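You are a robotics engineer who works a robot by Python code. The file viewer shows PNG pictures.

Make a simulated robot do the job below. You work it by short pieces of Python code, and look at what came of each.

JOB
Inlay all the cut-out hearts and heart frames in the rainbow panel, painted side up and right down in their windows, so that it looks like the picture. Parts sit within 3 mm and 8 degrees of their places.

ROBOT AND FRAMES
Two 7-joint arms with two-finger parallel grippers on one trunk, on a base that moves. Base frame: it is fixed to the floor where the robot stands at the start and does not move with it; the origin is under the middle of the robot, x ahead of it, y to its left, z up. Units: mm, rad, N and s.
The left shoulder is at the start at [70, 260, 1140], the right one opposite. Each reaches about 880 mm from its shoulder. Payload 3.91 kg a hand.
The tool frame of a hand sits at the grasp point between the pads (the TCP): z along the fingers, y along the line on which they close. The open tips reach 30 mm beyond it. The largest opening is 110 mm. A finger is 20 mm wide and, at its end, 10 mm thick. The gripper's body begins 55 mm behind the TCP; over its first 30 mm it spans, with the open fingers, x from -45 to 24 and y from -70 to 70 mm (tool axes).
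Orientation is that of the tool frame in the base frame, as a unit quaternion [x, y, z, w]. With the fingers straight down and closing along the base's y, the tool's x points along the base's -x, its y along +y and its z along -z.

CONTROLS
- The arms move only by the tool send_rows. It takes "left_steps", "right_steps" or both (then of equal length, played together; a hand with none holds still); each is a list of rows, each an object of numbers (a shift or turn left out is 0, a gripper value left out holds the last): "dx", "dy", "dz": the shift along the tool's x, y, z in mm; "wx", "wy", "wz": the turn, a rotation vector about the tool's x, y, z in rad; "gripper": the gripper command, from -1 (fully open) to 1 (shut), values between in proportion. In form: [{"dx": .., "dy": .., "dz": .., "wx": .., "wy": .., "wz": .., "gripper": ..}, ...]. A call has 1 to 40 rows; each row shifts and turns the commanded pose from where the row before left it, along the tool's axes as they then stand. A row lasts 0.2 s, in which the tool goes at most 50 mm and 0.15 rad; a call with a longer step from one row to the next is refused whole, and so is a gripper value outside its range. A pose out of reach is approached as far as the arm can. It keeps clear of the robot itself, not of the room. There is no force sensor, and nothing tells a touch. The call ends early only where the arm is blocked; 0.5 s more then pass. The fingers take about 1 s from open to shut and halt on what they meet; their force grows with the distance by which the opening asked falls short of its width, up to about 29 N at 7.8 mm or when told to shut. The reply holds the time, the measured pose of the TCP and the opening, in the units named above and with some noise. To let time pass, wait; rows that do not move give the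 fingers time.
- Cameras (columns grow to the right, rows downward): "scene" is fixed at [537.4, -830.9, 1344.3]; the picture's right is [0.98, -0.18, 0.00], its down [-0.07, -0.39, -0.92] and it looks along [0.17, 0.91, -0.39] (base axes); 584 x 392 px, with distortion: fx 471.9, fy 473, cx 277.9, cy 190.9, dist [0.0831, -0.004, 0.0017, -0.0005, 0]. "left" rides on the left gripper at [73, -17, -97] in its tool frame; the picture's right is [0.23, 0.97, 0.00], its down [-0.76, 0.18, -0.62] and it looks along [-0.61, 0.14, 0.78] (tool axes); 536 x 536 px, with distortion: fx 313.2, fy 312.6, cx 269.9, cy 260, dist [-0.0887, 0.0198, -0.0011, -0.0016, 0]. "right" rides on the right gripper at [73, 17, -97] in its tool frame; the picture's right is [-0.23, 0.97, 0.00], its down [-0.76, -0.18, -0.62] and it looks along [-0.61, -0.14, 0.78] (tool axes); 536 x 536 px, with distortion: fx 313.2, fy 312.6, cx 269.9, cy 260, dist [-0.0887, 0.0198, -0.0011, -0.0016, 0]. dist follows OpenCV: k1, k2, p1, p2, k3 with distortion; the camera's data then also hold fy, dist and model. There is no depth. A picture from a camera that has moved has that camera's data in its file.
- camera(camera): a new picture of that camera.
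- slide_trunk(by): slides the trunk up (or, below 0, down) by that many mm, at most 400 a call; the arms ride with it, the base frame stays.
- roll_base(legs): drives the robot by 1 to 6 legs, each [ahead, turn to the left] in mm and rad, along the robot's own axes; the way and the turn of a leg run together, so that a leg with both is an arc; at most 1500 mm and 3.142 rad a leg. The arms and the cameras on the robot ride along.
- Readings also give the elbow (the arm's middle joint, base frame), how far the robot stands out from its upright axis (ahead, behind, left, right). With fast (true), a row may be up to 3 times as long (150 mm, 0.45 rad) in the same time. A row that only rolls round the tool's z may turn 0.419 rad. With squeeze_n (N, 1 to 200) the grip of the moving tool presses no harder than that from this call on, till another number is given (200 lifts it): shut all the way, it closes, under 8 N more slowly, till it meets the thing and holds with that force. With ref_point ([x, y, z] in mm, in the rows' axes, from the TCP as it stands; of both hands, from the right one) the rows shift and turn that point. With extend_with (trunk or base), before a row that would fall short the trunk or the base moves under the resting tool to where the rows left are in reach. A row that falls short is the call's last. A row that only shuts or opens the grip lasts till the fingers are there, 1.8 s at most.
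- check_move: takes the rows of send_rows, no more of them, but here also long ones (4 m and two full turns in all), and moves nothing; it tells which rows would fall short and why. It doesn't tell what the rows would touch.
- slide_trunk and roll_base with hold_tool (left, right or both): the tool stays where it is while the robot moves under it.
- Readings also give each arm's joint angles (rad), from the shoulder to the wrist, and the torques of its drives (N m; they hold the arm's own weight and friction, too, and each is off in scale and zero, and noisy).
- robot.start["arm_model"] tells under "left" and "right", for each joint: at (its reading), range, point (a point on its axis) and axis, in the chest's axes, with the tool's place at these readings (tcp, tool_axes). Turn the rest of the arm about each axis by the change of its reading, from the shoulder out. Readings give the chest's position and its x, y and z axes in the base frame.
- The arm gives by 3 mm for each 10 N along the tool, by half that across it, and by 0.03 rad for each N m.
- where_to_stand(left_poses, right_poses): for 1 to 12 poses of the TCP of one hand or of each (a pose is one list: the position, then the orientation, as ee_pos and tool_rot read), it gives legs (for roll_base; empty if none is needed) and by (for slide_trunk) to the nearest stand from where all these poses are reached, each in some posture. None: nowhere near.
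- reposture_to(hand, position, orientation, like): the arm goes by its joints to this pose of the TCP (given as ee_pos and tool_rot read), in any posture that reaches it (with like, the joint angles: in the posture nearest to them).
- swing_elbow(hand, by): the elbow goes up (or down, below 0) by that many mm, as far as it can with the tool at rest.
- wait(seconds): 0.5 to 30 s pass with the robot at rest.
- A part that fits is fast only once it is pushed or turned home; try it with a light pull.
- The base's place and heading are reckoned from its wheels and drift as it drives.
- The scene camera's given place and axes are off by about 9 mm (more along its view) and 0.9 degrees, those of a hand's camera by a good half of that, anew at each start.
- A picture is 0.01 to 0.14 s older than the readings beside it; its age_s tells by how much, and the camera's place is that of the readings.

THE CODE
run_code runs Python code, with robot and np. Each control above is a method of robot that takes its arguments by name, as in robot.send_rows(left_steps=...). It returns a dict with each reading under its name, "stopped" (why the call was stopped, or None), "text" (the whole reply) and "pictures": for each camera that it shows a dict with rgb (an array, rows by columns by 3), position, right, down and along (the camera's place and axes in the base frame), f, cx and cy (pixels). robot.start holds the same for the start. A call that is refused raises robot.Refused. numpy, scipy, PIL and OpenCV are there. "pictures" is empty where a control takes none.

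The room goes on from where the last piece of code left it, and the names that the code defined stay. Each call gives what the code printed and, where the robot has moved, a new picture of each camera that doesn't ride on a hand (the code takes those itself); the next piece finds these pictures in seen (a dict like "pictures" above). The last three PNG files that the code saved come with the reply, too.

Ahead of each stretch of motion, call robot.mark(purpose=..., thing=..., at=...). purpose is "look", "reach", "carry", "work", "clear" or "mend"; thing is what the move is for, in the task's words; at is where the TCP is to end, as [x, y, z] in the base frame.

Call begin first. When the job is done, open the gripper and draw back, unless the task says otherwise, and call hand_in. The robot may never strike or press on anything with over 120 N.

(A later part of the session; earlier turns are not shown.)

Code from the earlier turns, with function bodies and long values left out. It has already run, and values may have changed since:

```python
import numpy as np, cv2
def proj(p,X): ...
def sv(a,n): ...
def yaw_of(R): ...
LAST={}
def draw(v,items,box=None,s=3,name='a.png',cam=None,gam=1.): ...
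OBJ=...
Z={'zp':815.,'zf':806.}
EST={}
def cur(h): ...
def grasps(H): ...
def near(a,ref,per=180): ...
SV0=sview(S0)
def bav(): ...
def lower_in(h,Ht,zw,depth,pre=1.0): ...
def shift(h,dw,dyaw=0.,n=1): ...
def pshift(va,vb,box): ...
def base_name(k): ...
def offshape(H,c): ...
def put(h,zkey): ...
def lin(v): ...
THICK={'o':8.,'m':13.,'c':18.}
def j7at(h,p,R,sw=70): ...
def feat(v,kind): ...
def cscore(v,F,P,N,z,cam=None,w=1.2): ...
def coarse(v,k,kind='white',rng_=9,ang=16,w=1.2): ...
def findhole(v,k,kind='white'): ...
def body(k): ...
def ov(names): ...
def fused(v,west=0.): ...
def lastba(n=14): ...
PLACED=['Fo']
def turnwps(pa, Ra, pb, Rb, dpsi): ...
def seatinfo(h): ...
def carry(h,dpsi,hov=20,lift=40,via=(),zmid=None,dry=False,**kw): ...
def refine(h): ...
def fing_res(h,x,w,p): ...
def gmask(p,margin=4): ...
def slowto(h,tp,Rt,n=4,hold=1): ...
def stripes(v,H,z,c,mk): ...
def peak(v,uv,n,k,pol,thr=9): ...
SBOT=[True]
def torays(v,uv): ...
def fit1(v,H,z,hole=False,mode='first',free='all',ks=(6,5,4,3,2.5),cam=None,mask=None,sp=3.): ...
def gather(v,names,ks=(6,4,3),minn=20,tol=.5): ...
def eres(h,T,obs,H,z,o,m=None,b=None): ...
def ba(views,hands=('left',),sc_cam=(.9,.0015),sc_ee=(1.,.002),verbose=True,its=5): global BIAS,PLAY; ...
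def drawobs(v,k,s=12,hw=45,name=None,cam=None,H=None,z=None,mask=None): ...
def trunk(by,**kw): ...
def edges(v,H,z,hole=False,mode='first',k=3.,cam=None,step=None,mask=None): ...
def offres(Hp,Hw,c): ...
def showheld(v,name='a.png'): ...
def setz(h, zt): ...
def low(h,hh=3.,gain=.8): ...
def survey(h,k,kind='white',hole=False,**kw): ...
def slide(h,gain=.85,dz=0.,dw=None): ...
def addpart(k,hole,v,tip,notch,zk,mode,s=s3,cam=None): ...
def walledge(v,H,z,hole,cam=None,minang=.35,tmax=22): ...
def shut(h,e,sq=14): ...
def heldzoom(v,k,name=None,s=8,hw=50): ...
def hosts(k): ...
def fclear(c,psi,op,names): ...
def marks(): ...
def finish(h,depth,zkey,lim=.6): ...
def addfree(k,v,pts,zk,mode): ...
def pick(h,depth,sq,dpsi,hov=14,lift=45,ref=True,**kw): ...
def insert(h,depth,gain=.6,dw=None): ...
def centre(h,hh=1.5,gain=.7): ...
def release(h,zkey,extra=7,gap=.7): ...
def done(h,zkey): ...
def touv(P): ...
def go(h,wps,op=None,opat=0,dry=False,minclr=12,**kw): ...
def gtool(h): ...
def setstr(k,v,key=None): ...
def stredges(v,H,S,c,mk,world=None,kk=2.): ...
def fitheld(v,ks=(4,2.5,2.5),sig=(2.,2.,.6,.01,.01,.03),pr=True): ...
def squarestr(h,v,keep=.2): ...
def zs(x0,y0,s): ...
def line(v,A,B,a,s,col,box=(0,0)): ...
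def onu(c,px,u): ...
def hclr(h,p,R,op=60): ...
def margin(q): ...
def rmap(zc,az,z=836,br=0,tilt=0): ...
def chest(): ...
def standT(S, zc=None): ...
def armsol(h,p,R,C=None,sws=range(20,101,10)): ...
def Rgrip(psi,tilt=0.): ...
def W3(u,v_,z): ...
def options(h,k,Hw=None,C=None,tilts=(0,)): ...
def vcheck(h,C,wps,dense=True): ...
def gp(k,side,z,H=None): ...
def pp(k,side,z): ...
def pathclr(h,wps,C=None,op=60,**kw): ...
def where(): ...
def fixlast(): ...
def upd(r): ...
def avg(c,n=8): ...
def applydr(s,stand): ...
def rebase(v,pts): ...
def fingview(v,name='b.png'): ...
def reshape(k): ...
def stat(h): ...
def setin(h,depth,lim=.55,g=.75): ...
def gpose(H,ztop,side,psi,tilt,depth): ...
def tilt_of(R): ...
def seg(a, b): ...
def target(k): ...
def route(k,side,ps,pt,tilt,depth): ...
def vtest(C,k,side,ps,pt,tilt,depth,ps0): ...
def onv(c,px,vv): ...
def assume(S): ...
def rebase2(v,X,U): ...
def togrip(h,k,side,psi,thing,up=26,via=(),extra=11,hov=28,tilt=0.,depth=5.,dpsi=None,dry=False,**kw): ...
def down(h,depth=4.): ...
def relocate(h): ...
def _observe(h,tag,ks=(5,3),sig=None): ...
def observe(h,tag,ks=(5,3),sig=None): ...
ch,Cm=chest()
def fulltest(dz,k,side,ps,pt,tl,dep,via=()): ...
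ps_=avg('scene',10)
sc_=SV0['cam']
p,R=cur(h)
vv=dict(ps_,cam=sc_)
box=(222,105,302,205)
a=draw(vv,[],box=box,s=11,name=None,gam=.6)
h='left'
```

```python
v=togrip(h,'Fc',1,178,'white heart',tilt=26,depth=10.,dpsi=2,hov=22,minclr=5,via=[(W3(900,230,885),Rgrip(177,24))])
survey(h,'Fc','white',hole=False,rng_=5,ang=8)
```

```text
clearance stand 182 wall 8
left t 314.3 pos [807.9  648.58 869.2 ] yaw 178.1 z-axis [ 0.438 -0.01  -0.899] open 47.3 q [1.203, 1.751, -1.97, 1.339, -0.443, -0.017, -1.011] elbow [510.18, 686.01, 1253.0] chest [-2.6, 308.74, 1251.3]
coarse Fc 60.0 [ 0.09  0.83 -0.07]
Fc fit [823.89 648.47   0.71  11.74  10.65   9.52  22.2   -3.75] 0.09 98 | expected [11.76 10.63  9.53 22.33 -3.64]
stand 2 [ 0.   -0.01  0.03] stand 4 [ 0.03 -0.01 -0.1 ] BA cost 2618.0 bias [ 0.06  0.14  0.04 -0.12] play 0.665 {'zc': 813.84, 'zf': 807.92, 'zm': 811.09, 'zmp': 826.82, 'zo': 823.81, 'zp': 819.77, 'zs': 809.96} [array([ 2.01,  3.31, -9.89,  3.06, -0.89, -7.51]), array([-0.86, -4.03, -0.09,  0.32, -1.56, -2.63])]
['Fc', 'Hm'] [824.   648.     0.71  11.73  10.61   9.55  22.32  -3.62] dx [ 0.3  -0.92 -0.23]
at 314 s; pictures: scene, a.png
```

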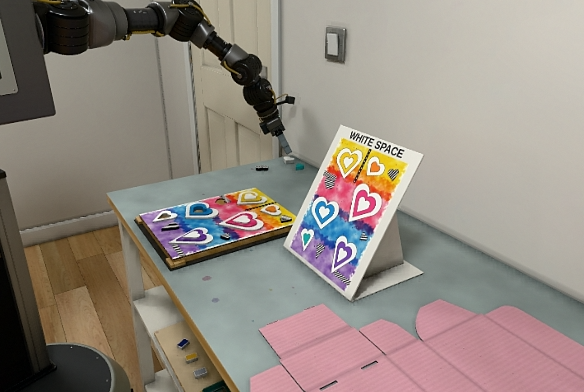

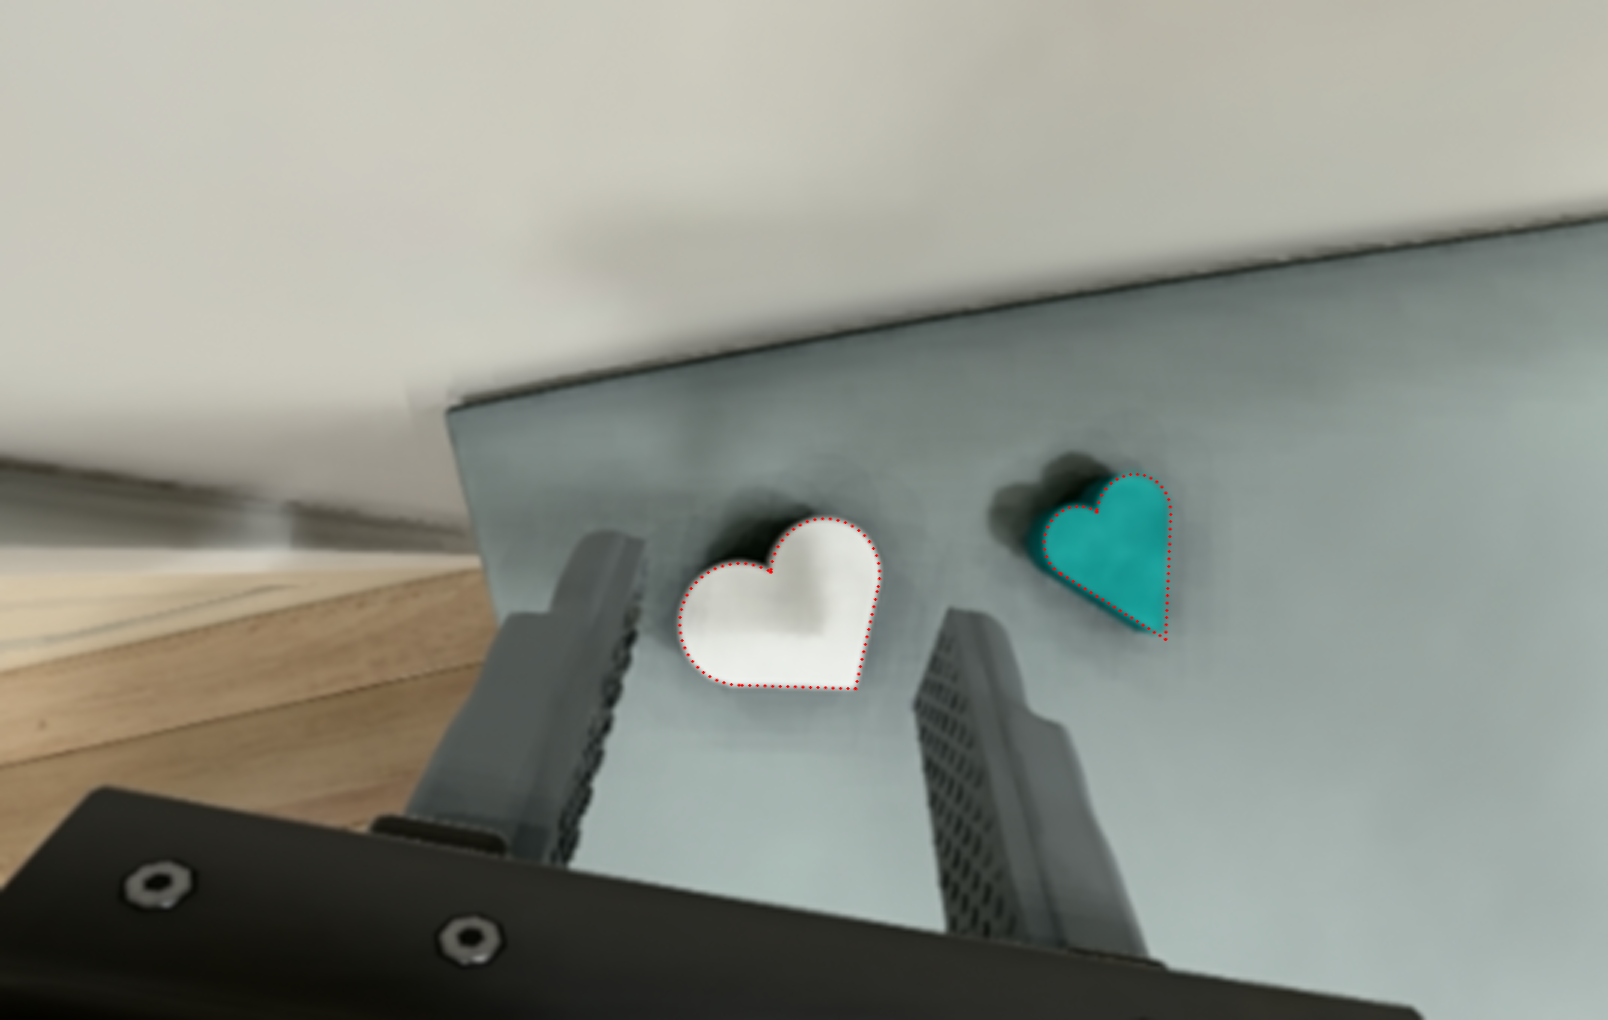

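```python
print(grasps(OBJ['Fc']['H']))
options(h,'Fc',tilts=(26,))
print(Z, THICK)
for d in (8,9,10):
    p,R,ps,g=gpose(OBJ['Fc']['H'],Z['zc'],1,178,26,d); print(d,p.round(1),ps,[(p+R@[x,0,30]).round(1) for x in(-10,0,10)], hclr(h,p,R,47))
```

```text
[(array([824.55866714, 639.94888418]), np.float64(-171.9843063955233), np.float64(32.60495861883267), np.float64(7.007040923369606), np.float64(23.103407522635088)), (array([817.60195696, 648.7473076 ]), np.float64(-91.6603253746718), np.float64(36.48118364755801), np.float64(7.684121847684356), np.float64(20.50922967775041))]
Fc side 0 w 32.6 foot 7/23 psi -82->-91 tilt 26 | r 619 NO hand 313/-7 | r 326 j7 2.08 sw 50-60 arm 302 hand 178/422 [(25.8, 'Ho')]
Fc side 0 w 32.6 foot 7/23 psi 98->89 tilt 26 | r 625 NO hand 469/-31 | r 314 j7 -1.84 sw 50-100 arm 380 hand 226/348 [(25.8, 'Ho')]
Fc side 1 w 36.5 foot 8/21 psi -2->-11 tilt 26 | r 631 NO hand 452/-122 | r 323 j7 2.97 sw 50-80 arm 236 hand 166/298 [(35.9, 'Ho')]
Fc side 1 w 36.5 foot 8/21 psi 178->169 tilt 26 | r 607 j7 -1.40 sw 20-100 arm 537 hand 457/12 | r 298 j7 -2.12 sw 50-100 arm 434 hand 243/426 [(35.9, 'Ho')]
{'zp': 819.7735802042835, 'zf': 807.9244882497323, 'zo': 823.8096773774216, 'zs': 809.961385347852, 'zsp': 826.1650638723028, 'zm': 811.0941788063484, 'zmp': 826.8179782176162, 'zc': 813.8393953328774, 'zcp': 829.880412779395} {'o': 8.0, 'm': 11.0, 'c': 14.0, 's': 10}
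8 [808.9 649.  837.2] 178.3396746253282 [array([813.1, 648.9, 805.8]), array([822.1, 648.6, 810.2]), array([831.1, 648.4, 814.6])] (np.float64(461.82549094061824), np.float64(8.223837330029255))
9 [808.9 649.  836.2] 178.3396746253282 [array([813.1, 648.9, 804.8]), array([822.1, 648.6, 809.2]), array([831.1, 648.4, 813.6])] (np.float64(461.99408553829346), np.float64(8.223837330029255))
10 [808.9 649.  835.2] 178.3396746253282 [array([813.1, 648.9, 803.8]), array([822.1, 648.6, 808.2]), array([831.1, 648.4, 812.6])] (np.float64(462.15458708546475), np.float64(8.223837330029255))
at 314 s; pictures: none, as the robot has not moved
```

```python
v,ok=pick(h,9.,12,-9,hov=13,lift=48,ref=False,minclr=5)
print(ok); print(stat(h) if ok else None)
```

```text
clearance stand 457 wall 8
left t 315.8 pos [810.87 648.95 836.3 ] yaw 178.9 z-axis [ 0.438 -0.016 -0.899] open 47.3 q [1.129, 1.653, -2.096, 1.253, -0.264, 0.024, -0.901] elbow [533.83, 662.78, 1247.3] chest [-1.96, 308.59, 1258.4]
atFc pose [809.97 649.06 836.75] yaw 178.95 z [438.6 -13.8] sd [0.12 0.14 0.2  1.54 1.62 1.53] 
  vs cam [-0.38 -0.07  0.8 ] [ 0.1  1.3 -0.3] vs ee [-0.9   0.11  0.45] [ 1.1 -0.2  2.1] vs plan [1.02 0.06 0.56] [-5.1 -0.3  8.1]
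   {'Hm': (85, 0.19), 'Fc': (106, 0.2)}
grasp in tool [-1.23 -0.08 21.56] yaw -0.6
left t 316.9 pos [810.57 649.25 836.4 ] yaw 178.9 z-axis [ 0.438 -0.016 -0.899] open 35.7 q [1.127, 1.653, -2.094, 1.253, -0.265, 0.024, -0.902] elbow [530.92, 663.77, 1242.9] chest [-1.96, 308.59, 1258.4]
held: shift [-0.38  0.17 -0.17] rot [  0.1  -0.  -22.5] n 88 e80 0.17 t [ 2.    0.64 26.49]
width 36.48
gripFc pose [809.86 649.13 836.27] yaw 178.96 z [438.7 -14.4] sd [0.12 0.19 0.37 1.61 1.63 1.53] 
  vs cam [-0.23 -0.31  0.21] [-0.5  0.7 -0.4] vs ee [-0.71 -0.12 -0.13] [ 0.5 -0.3  2. ] vs plan [-0.11  0.07 -0.48] [-0.6 -0.2 -0.1]
   {'Hm': (85, 0.16)}
top in tool by landmarks 26.05 (85 points)
clearance stand 245 wall 7
left t 320.6 pos [507.86 270.79 873.8 ] yaw 167.9 z-axis [ 0.434 -0.082 -0.897] open 35.4 q [1.58, 0.593, -2.499, 2.424, -1.353, -0.934, 1.052] elbow [599.31, 287.88, 1239.0] chest [-3.36, 308.48, 1262.1]
held: shift [-0.17  0.02  0.  ] rot [ 0.2  0.1 -0. ] n 100 e80 0.31 t [ 2.01  0.63 26.19]
overFc pose [508.01 272.14 873.6 ] yaw 167.76 z [432.7 -81.1] sd [0.05 0.05 0.07 0.55 0.81 0.24] 
  vs cam [ 0.12 -0.89 -0.69] [ 2.6  0.1 -0.4] vs ee [ 0.15  1.35 -0.2 ] [ 1.8  1.6 -1.6] vs plan [-1.38  0.35 -2.79] [ 6.2 -2.8 -6.7]
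   {'wD': (88, 0.19), 'Fo': (178, 0.11), 'Eo': (117, 0.09), 'Jo': (186, 0.14), 'Ao': (27, 0.1)}
err xy [-1.44  0.5 ] yaw -0.38 h 10.15 (10.01..10.27) gap min -0.87 (play 0.66, misfit 0.02)
True
{'e': array([-1.44228654,  0.49783172]), 'h': np.float64(10.149313573021232), 'hmax': np.float64(10.266662290910517), 'over': np.float64(1.5274086591051905), 'cl': np.float64(0.6646607640692066)}
at 321 s; pictures: scene, a.png
```

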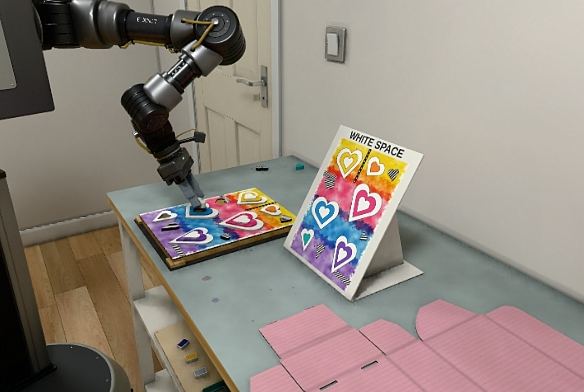

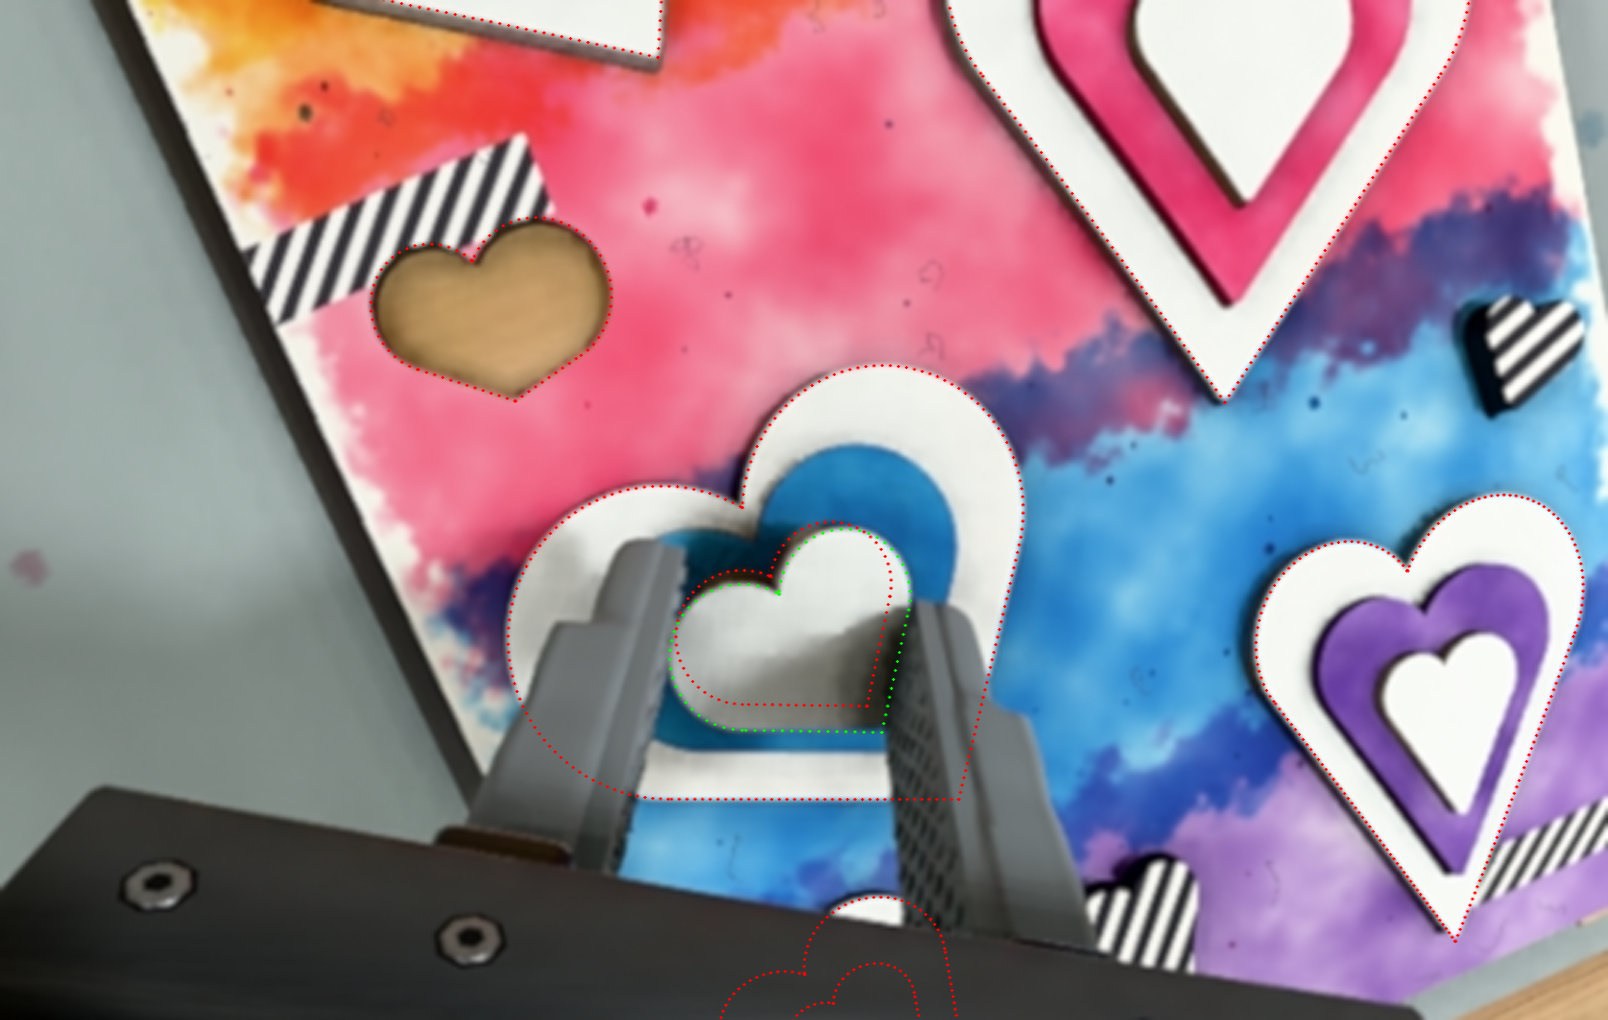

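```python
v,ok=setin(h,2.6,lim=.55,g=.6); print(ok,stat(h)); showheld(v)
```

```text
held: shift [-0.02  0.    0.01] rot [ 0.3  0.2 -0.4] n 106 e80 0.32 t [ 1.99  0.63 26.2 ]
lowFc pose [509.08 272.96 867.82] yaw 168.48 z [431.4 -84.1] sd [0.05 0.04 0.07 0.58 0.8  0.24] 
  vs cam [ 1.32 -1.46  0.07] [ 2.1 -0.6 -1.7] vs ee [-0.08  0.56 -0.28] [ 0.2  0.8 -1.8] vs plan [0.16 1.03 1.35] [-3.8  0.5  4.7]
   {'wD': (91, 0.21), 'Fo': (186, 0.11), 'Eo': (118, 0.11), 'Jo': (172, 0.15)}
err xy [-0.43  1.15] yaw 0.15 h 4.34 (4.31..4.37) gap min -0.55 (play 0.66, misfit 0.02)
held: shift [-0.01  0.    0.01] rot [ 0.4  0.2 -0.4] n 107 e80 0.35 t [ 1.98  0.64 26.21]
cenFc pose [510.14 272.01 864.64] yaw 168.53 z [431.9 -85.8] sd [0.04 0.04 0.07 0.58 0.79 0.23] 
  vs cam [ 0.21 -0.08 -0.06] [ 2.4 -2.  -0.4] vs ee [-0.22  0.01  0.04] [-0.3  0.2  0.7] vs plan [ 0.76 -0.15 -0.43] [-1.9 -0.5  0.1]
   {'wD': (91, 0.19), 'Fo': (193, 0.13), 'Eo': (119, 0.09), 'Jo': (169, 0.15)}
err xy [0.65 0.13] yaw 0.19 h 1.16 (1.09..1.23) gap min -0.02 (play 0.66, misfit 0.02)
held: shift [-0.16 -0.    0.26] rot [ 7.7 22.2 -0.5] n 107 e80 0.22 t [ 1.82  0.63 26.47]
inFc pose [510.07 272.1  862.28] yaw 168.51 z [432.9 -86.7] sd [0.05 0.06 0.07 0.67 0.79 0.26] 
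  vs cam [ 0.58  0.05 -0.23] [ 0.2 -0.2 -2.2] vs ee [-0.99 -0.5   0.68] [-2.5 -0.8 -2.4] vs plan [0.25 0.15 1.4 ] [-0.7 -1.2 -0.7]
   {'wD': (92, 0.12), 'Eo': (117, 0.09), 'Jo': (164, 0.15), 'Fm': (91, 0.43), 'Fo': (196, 0.08), 'Fo_in': (96, 0.79)}
Fm refit rejected [0.11  0.351 0.002]
Fo refit rejected [0.049 0.176 0.   ]
err xy [0.91 0.22] yaw 0.38 h -1.48 (-1.93..-1.06) gap min -0.32 (play 0.66, misfit 0.02)
True {'e': array([0.91148733, 0.21848669]), 'h': np.float64(-1.4795759372708517), 'hmax': np.float64(-1.0614388867504658), 'over': np.float64(0.9842706263233998), 'cl': np.float64(0.6646607640692066)}
at 324 s; pictures: scene, a.png
```

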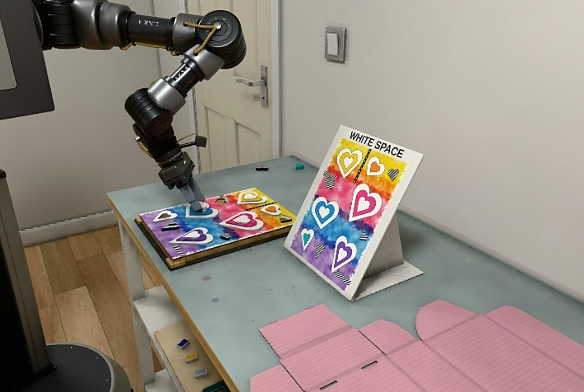

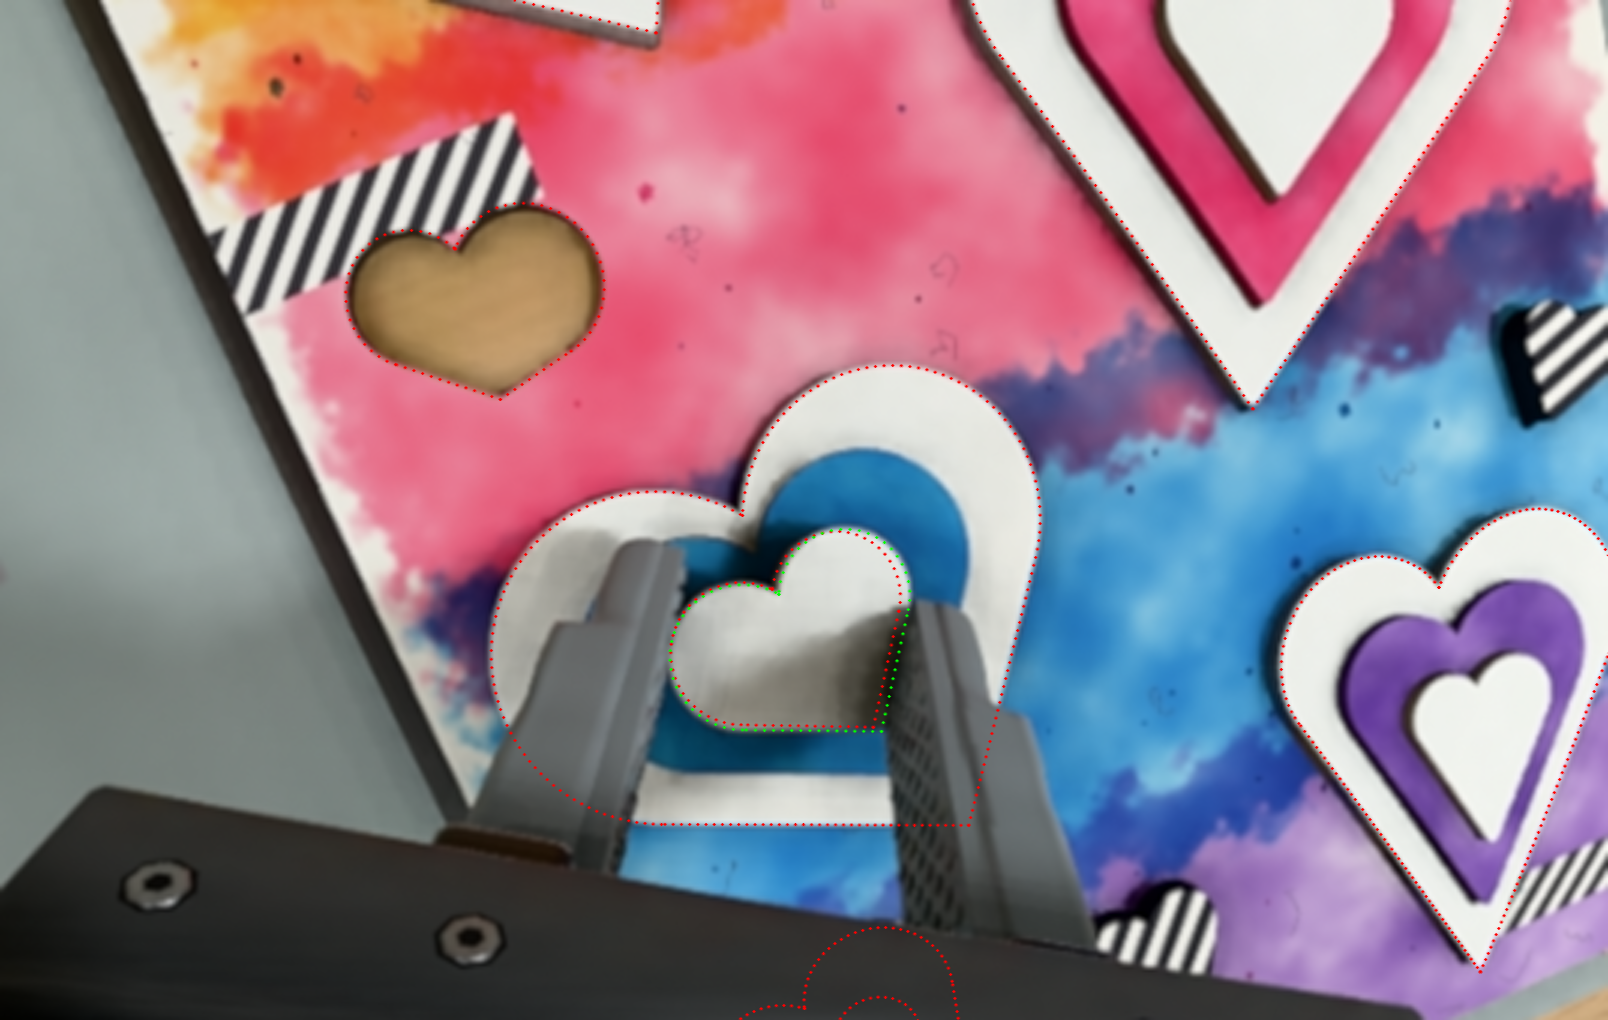

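```python
v,Ht=slide(h,.85,dz=-.9); print(stat(h)); print(EST[h][0], LAST['left_ee_pos'] if 'left_ee_pos' in LAST else list(LAST))
```

```text
held: shift [-0.07 -0.01  0.11] rot [ 7.1 18.  -0.2] n 109 e80 0.20 t [ 1.74  0.63 26.58]
slideFc pose [509.52 272.18 859.86] yaw 168.55 z [432.7 -87.2] sd [0.05 0.06 0.07 0.7  0.8  0.26] 
  vs cam [ 1.12 -0.98 -0.49] [-0.9 -1.8 -3. ] vs ee [-0.74  0.78 -0.74] [-1.7 -0.7  0.3] vs plan [ 0.22  0.27 -1.52] [-0.7  0.3  0.3]
   {'wD': (95, 0.19), 'Eo': (116, 0.1), 'Jo': (158, 0.14), 'Fm': (90, 0.58), 'Fo': (199, 0.11), 'Fo_in': (100, 1.02)}
Fm refit rejected [-0.127  0.195  0.017]
Fo refit rejected [0.046 0.172 0.001]
err xy [0.59 0.33] yaw 0.60 h -4.02 (-4.78..-3.33) gap min -0.09 (play 0.66, misfit 0.02)
{'e': array([0.59304643, 0.32734167]), 'h': np.float64(-4.020137088788829), 'hmax': np.float64(-3.3270088386251473), 'over': np.float64(0.7567384819521665), 'cl': np.float64(0.6646607640692066)}
[509.51724957 272.17806171 859.86090885] [510.26, 271.4, 860.6]
at 325 s; pictures: scene
```

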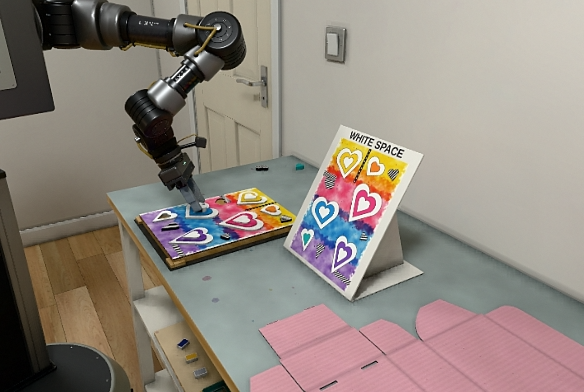

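```python
v=release(h,'zcp'); print(stat(h)); showheld(v)
```

```text
left t 325.8 pos [510.26 271.1  860.5 ] yaw 168.6 z-axis [ 0.432 -0.083 -0.898] open 42.7 q [1.541, 0.621, -2.48, 2.381, -1.321, -0.956, 0.991] elbow [602.07, 299.19, 1227.9] chest [-3.26, 308.38, 1262.1]
held: shift [-0.81  0.06  1.78] rot [33.4 42.8 17.6] n 166 e80 0.14 t [-1.67  0.69 33.65]
relFc pose [509.51 271.96 859.75] yaw 168.53 z [432.8 -87. ] sd [0.05 0.06 0.07 0.7  0.79 0.26] 
  vs cam [ 1.11 -0.98 -0.59] [-1.2 -1.9 -3. ] vs ee [-0.75  0.86 -0.75] [-2.9 -0.7 -2.1] vs plan [-0.01 -0.22  0.9 ] [ 0.3 -0.1 -0.1]
   {'wD': (95, 0.18), 'Eo': (116, 0.1), 'Jo': (158, 0.14), 'Fm': (110, 0.63), 'Fo': (186, 0.11), 'Fo_in': (110, 0.94)}
Fm refit rejected [-0.145  0.166  0.012]
Fo refit rejected [0.061 0.209 0.   ]
err xy [0.71 0.45] yaw 0.53 h -11.97 (-13.22..-11.32) gap min -0.24 (play 0.66, misfit 0.02)
top over expected -1.06
{'e': array([0.70597907, 0.45218168]), 'h': np.float64(-11.973895354388105), 'hmax': np.float64(-11.318341379319463), 'over': np.float64(0.9055551785480249), 'cl': np.float64(0.6646607640692066)}
at 326 s; pictures: scene, a.png
```

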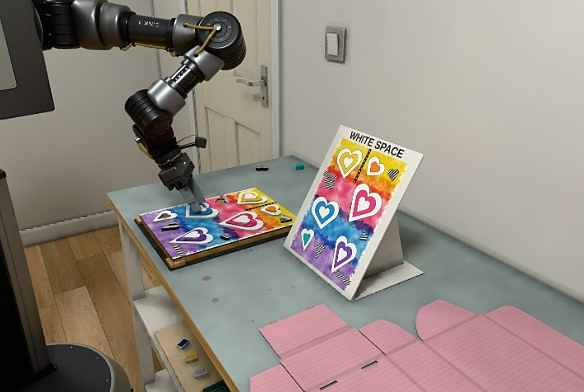

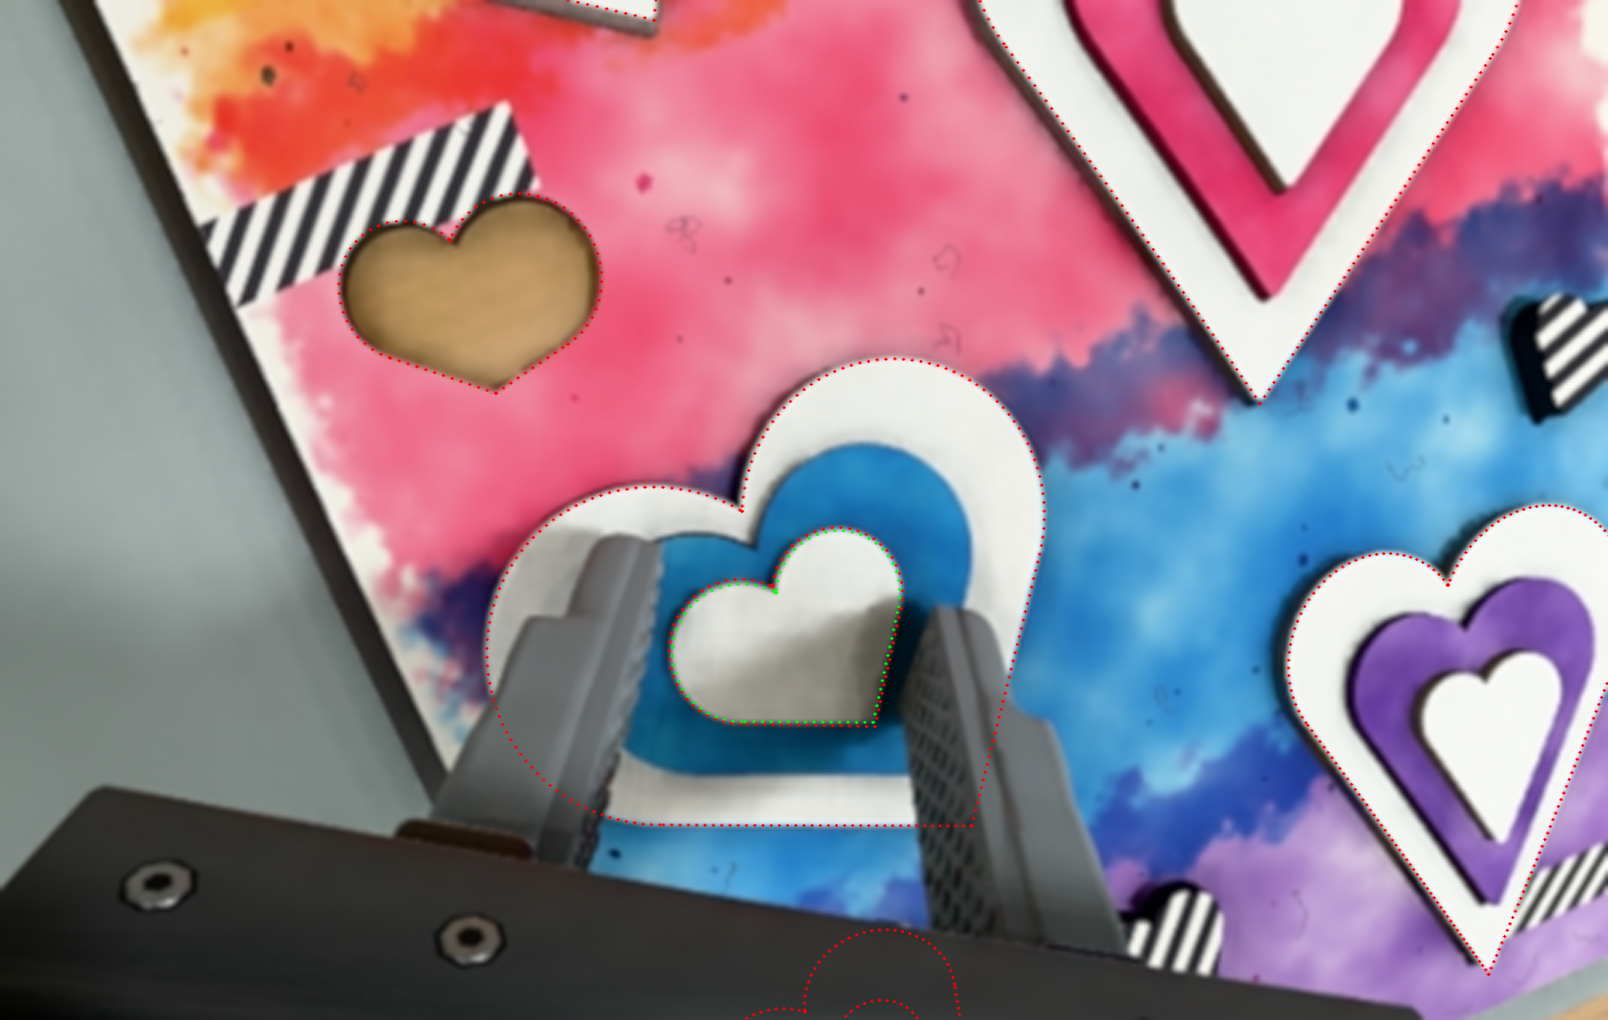

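```python
done(h,'zcp'); print(PLACED)
print(OBJ['wD']['H'].round(2),OBJ['Ds']['H'].round(2),SBOT)
options(h,'Ds'); options(h,'Hm',tilts=(22,26))
```

```text
['Fo', 'Ho', 'Is', 'Bo', 'Bm', 'Eo', 'Em', 'Ec', 'Cs', 'Jo', 'Jm', 'Fm', 'Ao', 'Jc', 'Am', 'Gs', 'Ac', 'Fc']
[577.76 322.24   0.15  11.    12.84   9.61  17.85  -1.89] [724.55 591.45  -1.79  10.31  12.12   9.65  17.08  -1.71] [True]
Ds side 0 w 31.0 foot 0/18 psi 141->-108 tilt 0 | r 507 j7 -1.89 sw 70-100 arm 477 hand 408/89 | r 349 j7 1.31 sw 50-80 arm 302 hand 204/330 [(6.6, 'Fo')]
Ds side 0 w 31.0 foot 0/18 psi -39->72 tilt 0 | r 507 j7 1.26 sw 70-100 arm 477 hand 415/96 | r 349 j7 -1.83 sw 50-80 arm 302 hand 206/330 [(6.6, 'Fo')]
Ds side 1 w 30.6 foot -3/14 psi -168->-57 tilt 0 | r 521 j7 -0.96 sw 60-100 arm 464 hand 403/52 | r 341 j7 2.18 sw 60-80 arm 314 hand 245/326 [(9.0, 'Fo')]
Ds side 1 w 30.6 foot -3/14 psi 12->123 tilt 0 | r 521 j7 2.19 sw 60-100 arm 464 hand 404/94 | r 341 j7 -0.96 sw 60-80 arm 314 hand 192/328 [(9.0, 'Fo')]
Hm side 0 w 25.7 foot 20/27 psi -109->-109 tilt 22 | r 622 j7 -0.01 sw 30-100 arm 330 hand 282/17 | r 260 j7 2.26 sw 40-60 arm 328 hand 258/521 [(19.2, 'Fo')]
Hm side 0 w 25.7 foot 20/27 psi -109->-109 tilt 26 | r 621 j7 0.04 sw 30-100 arm 316 hand 264/21 | r 260 j7 2.27 sw 40-60 arm 330 hand 256/525 [(19.2, 'Fo')]
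Hm side 0 w 25.7 foot 20/27 psi 71->71 tilt 22 | r 635 NO hand 396/-77 | r 251 j7 -1.87 sw 50-100 arm 385 hand 277/406 [(19.2, 'Fo')]
Hm side 0 w 25.7 foot 20/27 psi 71->71 tilt 26 | r 636 NO hand 406/-90 | r 251 j7 -2.00 sw 50-100 arm 394 hand 278/394 [(19.2, 'Fo')]
Hm side 1 w 26.9 foot 20/25 psi 12->12 tilt 22 | r 639 NO hand 402/-116 | r 259 j7 -2.70 sw 50-90 arm 315 hand 246/368 [(21.4, 'Is')]
Hm side 1 w 26.9 foot 20/25 psi 12->12 tilt 26 | r 641 NO hand 404/-136 | r 261 j7 -2.76 sw 50-90 arm 305 hand 240/349 [(21.4, 'Is')]
Hm side 1 w 26.9 foot 20/25 psi -168->-168 tilt 22 | r 616 j7 -1.03 sw 50-100 arm 439 hand 380/1 | r 246 NO hand 293/500 [(21.4, 'Is')]
Hm side 1 w 26.9 foot 20/25 psi -168->-168 tilt 26 | r 614 j7 -1.03 sw 50-100 arm 445 hand 380/11 | r 244 NO hand 294/509 [(21.4, 'Is')]
at 326 s; pictures: none, as the robot has not moved
```

```python
reshape('Ds')
a=dict(depth=4.8,dpsi=-27,hov=26,up=26)
if togrip(h,'Ds',0,141,'striped heart',dry=True,**a):
    v=togrip(h,'Ds',0,141,'striped heart',**a)
    draw(v,ov(body('Ds')+marks()))
```

```text
clearance stand 243 wall 89
14 every row is in reach
left t 328.9 pos [720.34 595.77 865.4 ] yaw 141.5 z-axis [-0.008  0.007 -1.   ] open 42.7 q [1.595, 1.684, -2.117, 1.374, -1.066, 0.093, -1.639] elbow [529.0, 670.96, 1242.8] chest [-2.26, 308.69, 1260.4]
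at 329 s; pictures: scene, a.png
```

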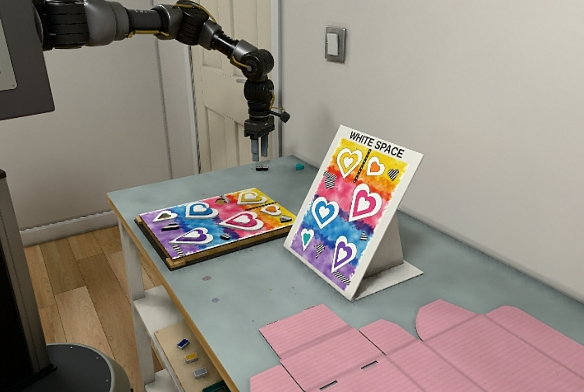

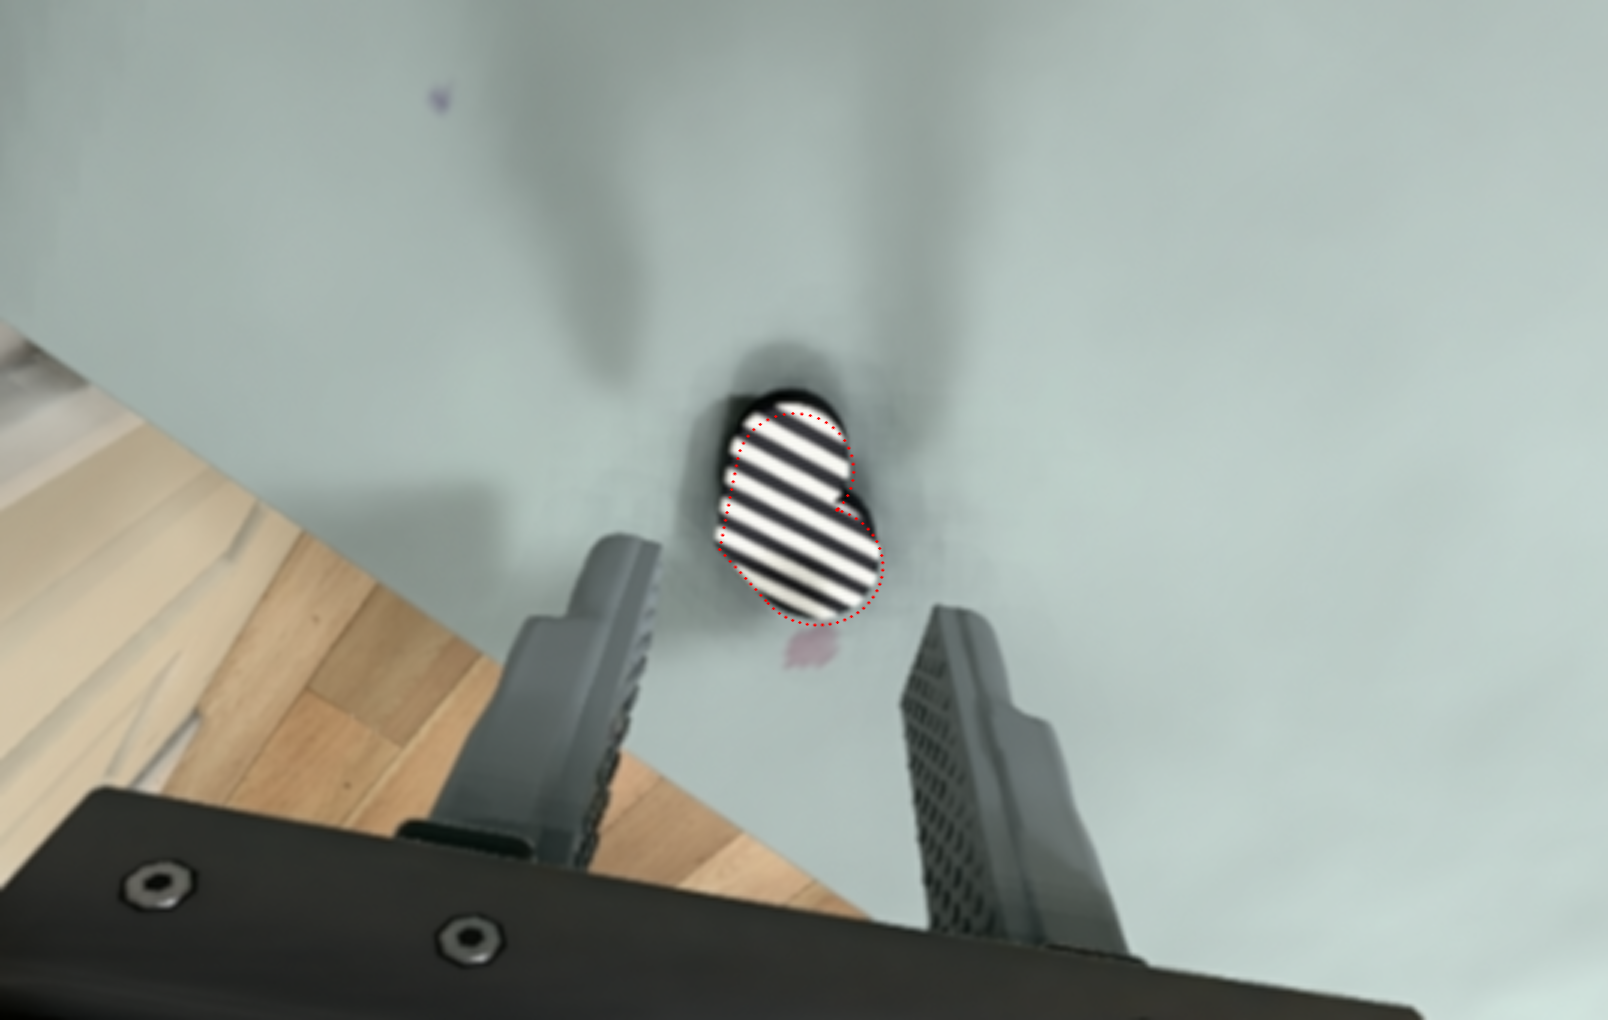

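```python
H0=OBJ['Ds']['H'].copy()
r=fit1(v,H0,Z['zs'],mode='stripe',free='pose'); print(r[0].round(2),r[1:3])
r2=fit1(v,r[0],Z['zs'],mode='stripe',ks=(3,2.5,2.5)); print(r2[0].round(2),r2[1:3])
OBJ['Ds']['H']=r[0]
draw(v,ov(['Ds']))
```

```text
[726.18 591.57  -1.78  10.33  12.17   9.61  17.11  -1.9 ] (np.float64(0.27433977400252424), 81)
[726.15 591.57  -1.78  10.33  12.15   9.72  17.34  -2.36] (np.float64(0.1958932252996767), 83)
at 329 s; pictures: a.png
```

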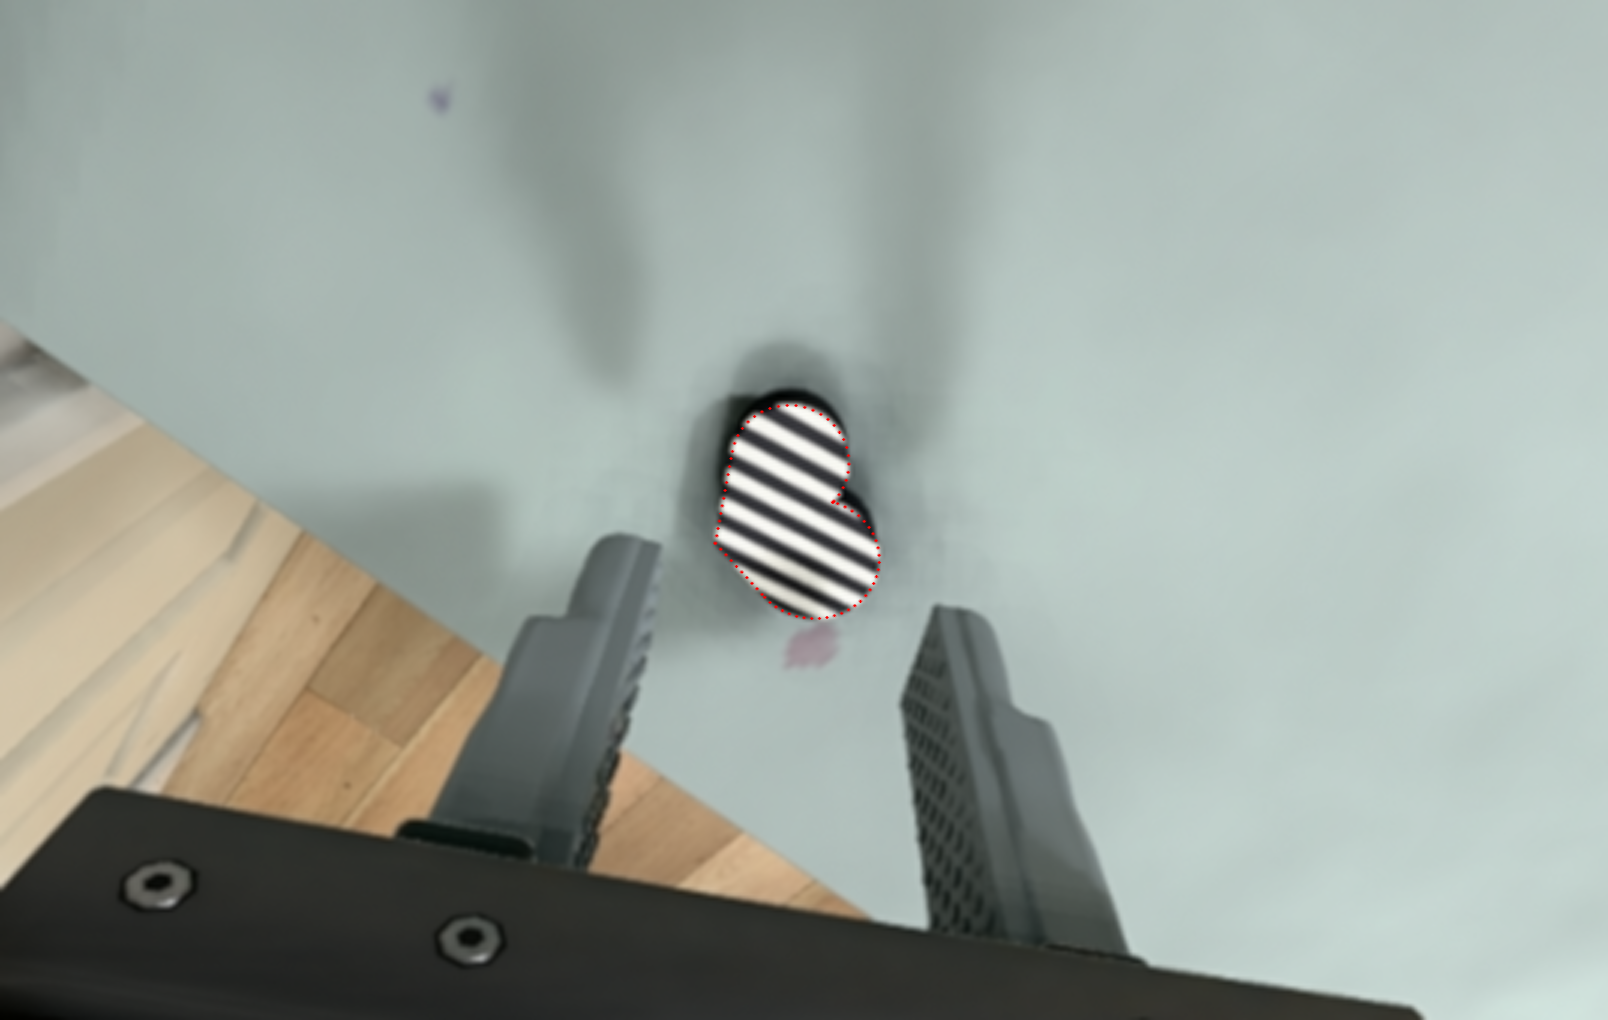

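```python
survey(h,'Ds')
print(grasps(OBJ['Ds']['H'])[0])
v,e,ok=down(h,4.8); print(ok)
setstr('Ds',v)
draw(v,ov(['Ds']))
```

```text
Ds fit [726.12 591.55  -1.78  10.34  12.09   9.72  17.42  -2.41] 0.19 78 | expected [10.33 12.17  9.61 17.11 -1.9 ]
stand 2 [-0.02 -0.02 -0.22] stand 4 [ 0.02 -0.04 -0.12] BA cost 2747.6 bias [ 0.06  0.13  0.04 -0.11] play 0.669 {'zc': 813.82, 'zf': 807.91, 'zm': 811.08, 'zmp': 826.8, 'zo': 823.8, 'zp': 819.77, 'zs': 809.96} [array([ 2.  ,  3.34, -9.89,  3.11, -0.81, -7.2 ]), array([-0.88, -4.01, -0.09,  0.37, -1.47, -2.56])]
['Ds'] [726.31 591.48  -1.78  10.34  12.2    9.65  17.08  -1.96] dx [ 0.34 -0.74 -0.75]
(array([718.88232387, 596.09456116]), np.float64(52.06678710914291), np.float64(30.923853147874745), np.float64(0.4839486758898148), np.float64(17.880059554261745))
left t 330.1 pos [716.51 594.9  836.5 ] yaw 142.0 z-axis [ 0.004  0.001 -1.   ] open 42.7 q [1.536, 1.644, -2.22, 1.367, -0.895, 0.127, -1.576] elbow [537.52, 656.46, 1240.9] chest [-2.32, 308.82, 1260.4]
atDs pose [716.5  595.56 836.18] yaw 141.98 z [3.6 1. ] sd [0.71 0.71 0.24 1.66 1.64 1.66] 
  vs cam [ 0.01 -0.66  0.85] [-0.3 -0.4  0.1] vs ee [-0.01  0.66 -0.32] [ 0.4  0.8 -0.3] vs plan [-2.39 -0.54  1.02] [ 1.  -3.6 -1.5]
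   {'Ds': (75, 0.2)}
grasp in tool [ 0.55 -1.17 26.22] yaw 0.2
True
Ds stripes [3.99  5.413 0.22  0.132] 309 0.036
at 330 s; pictures: scene, a.png
```

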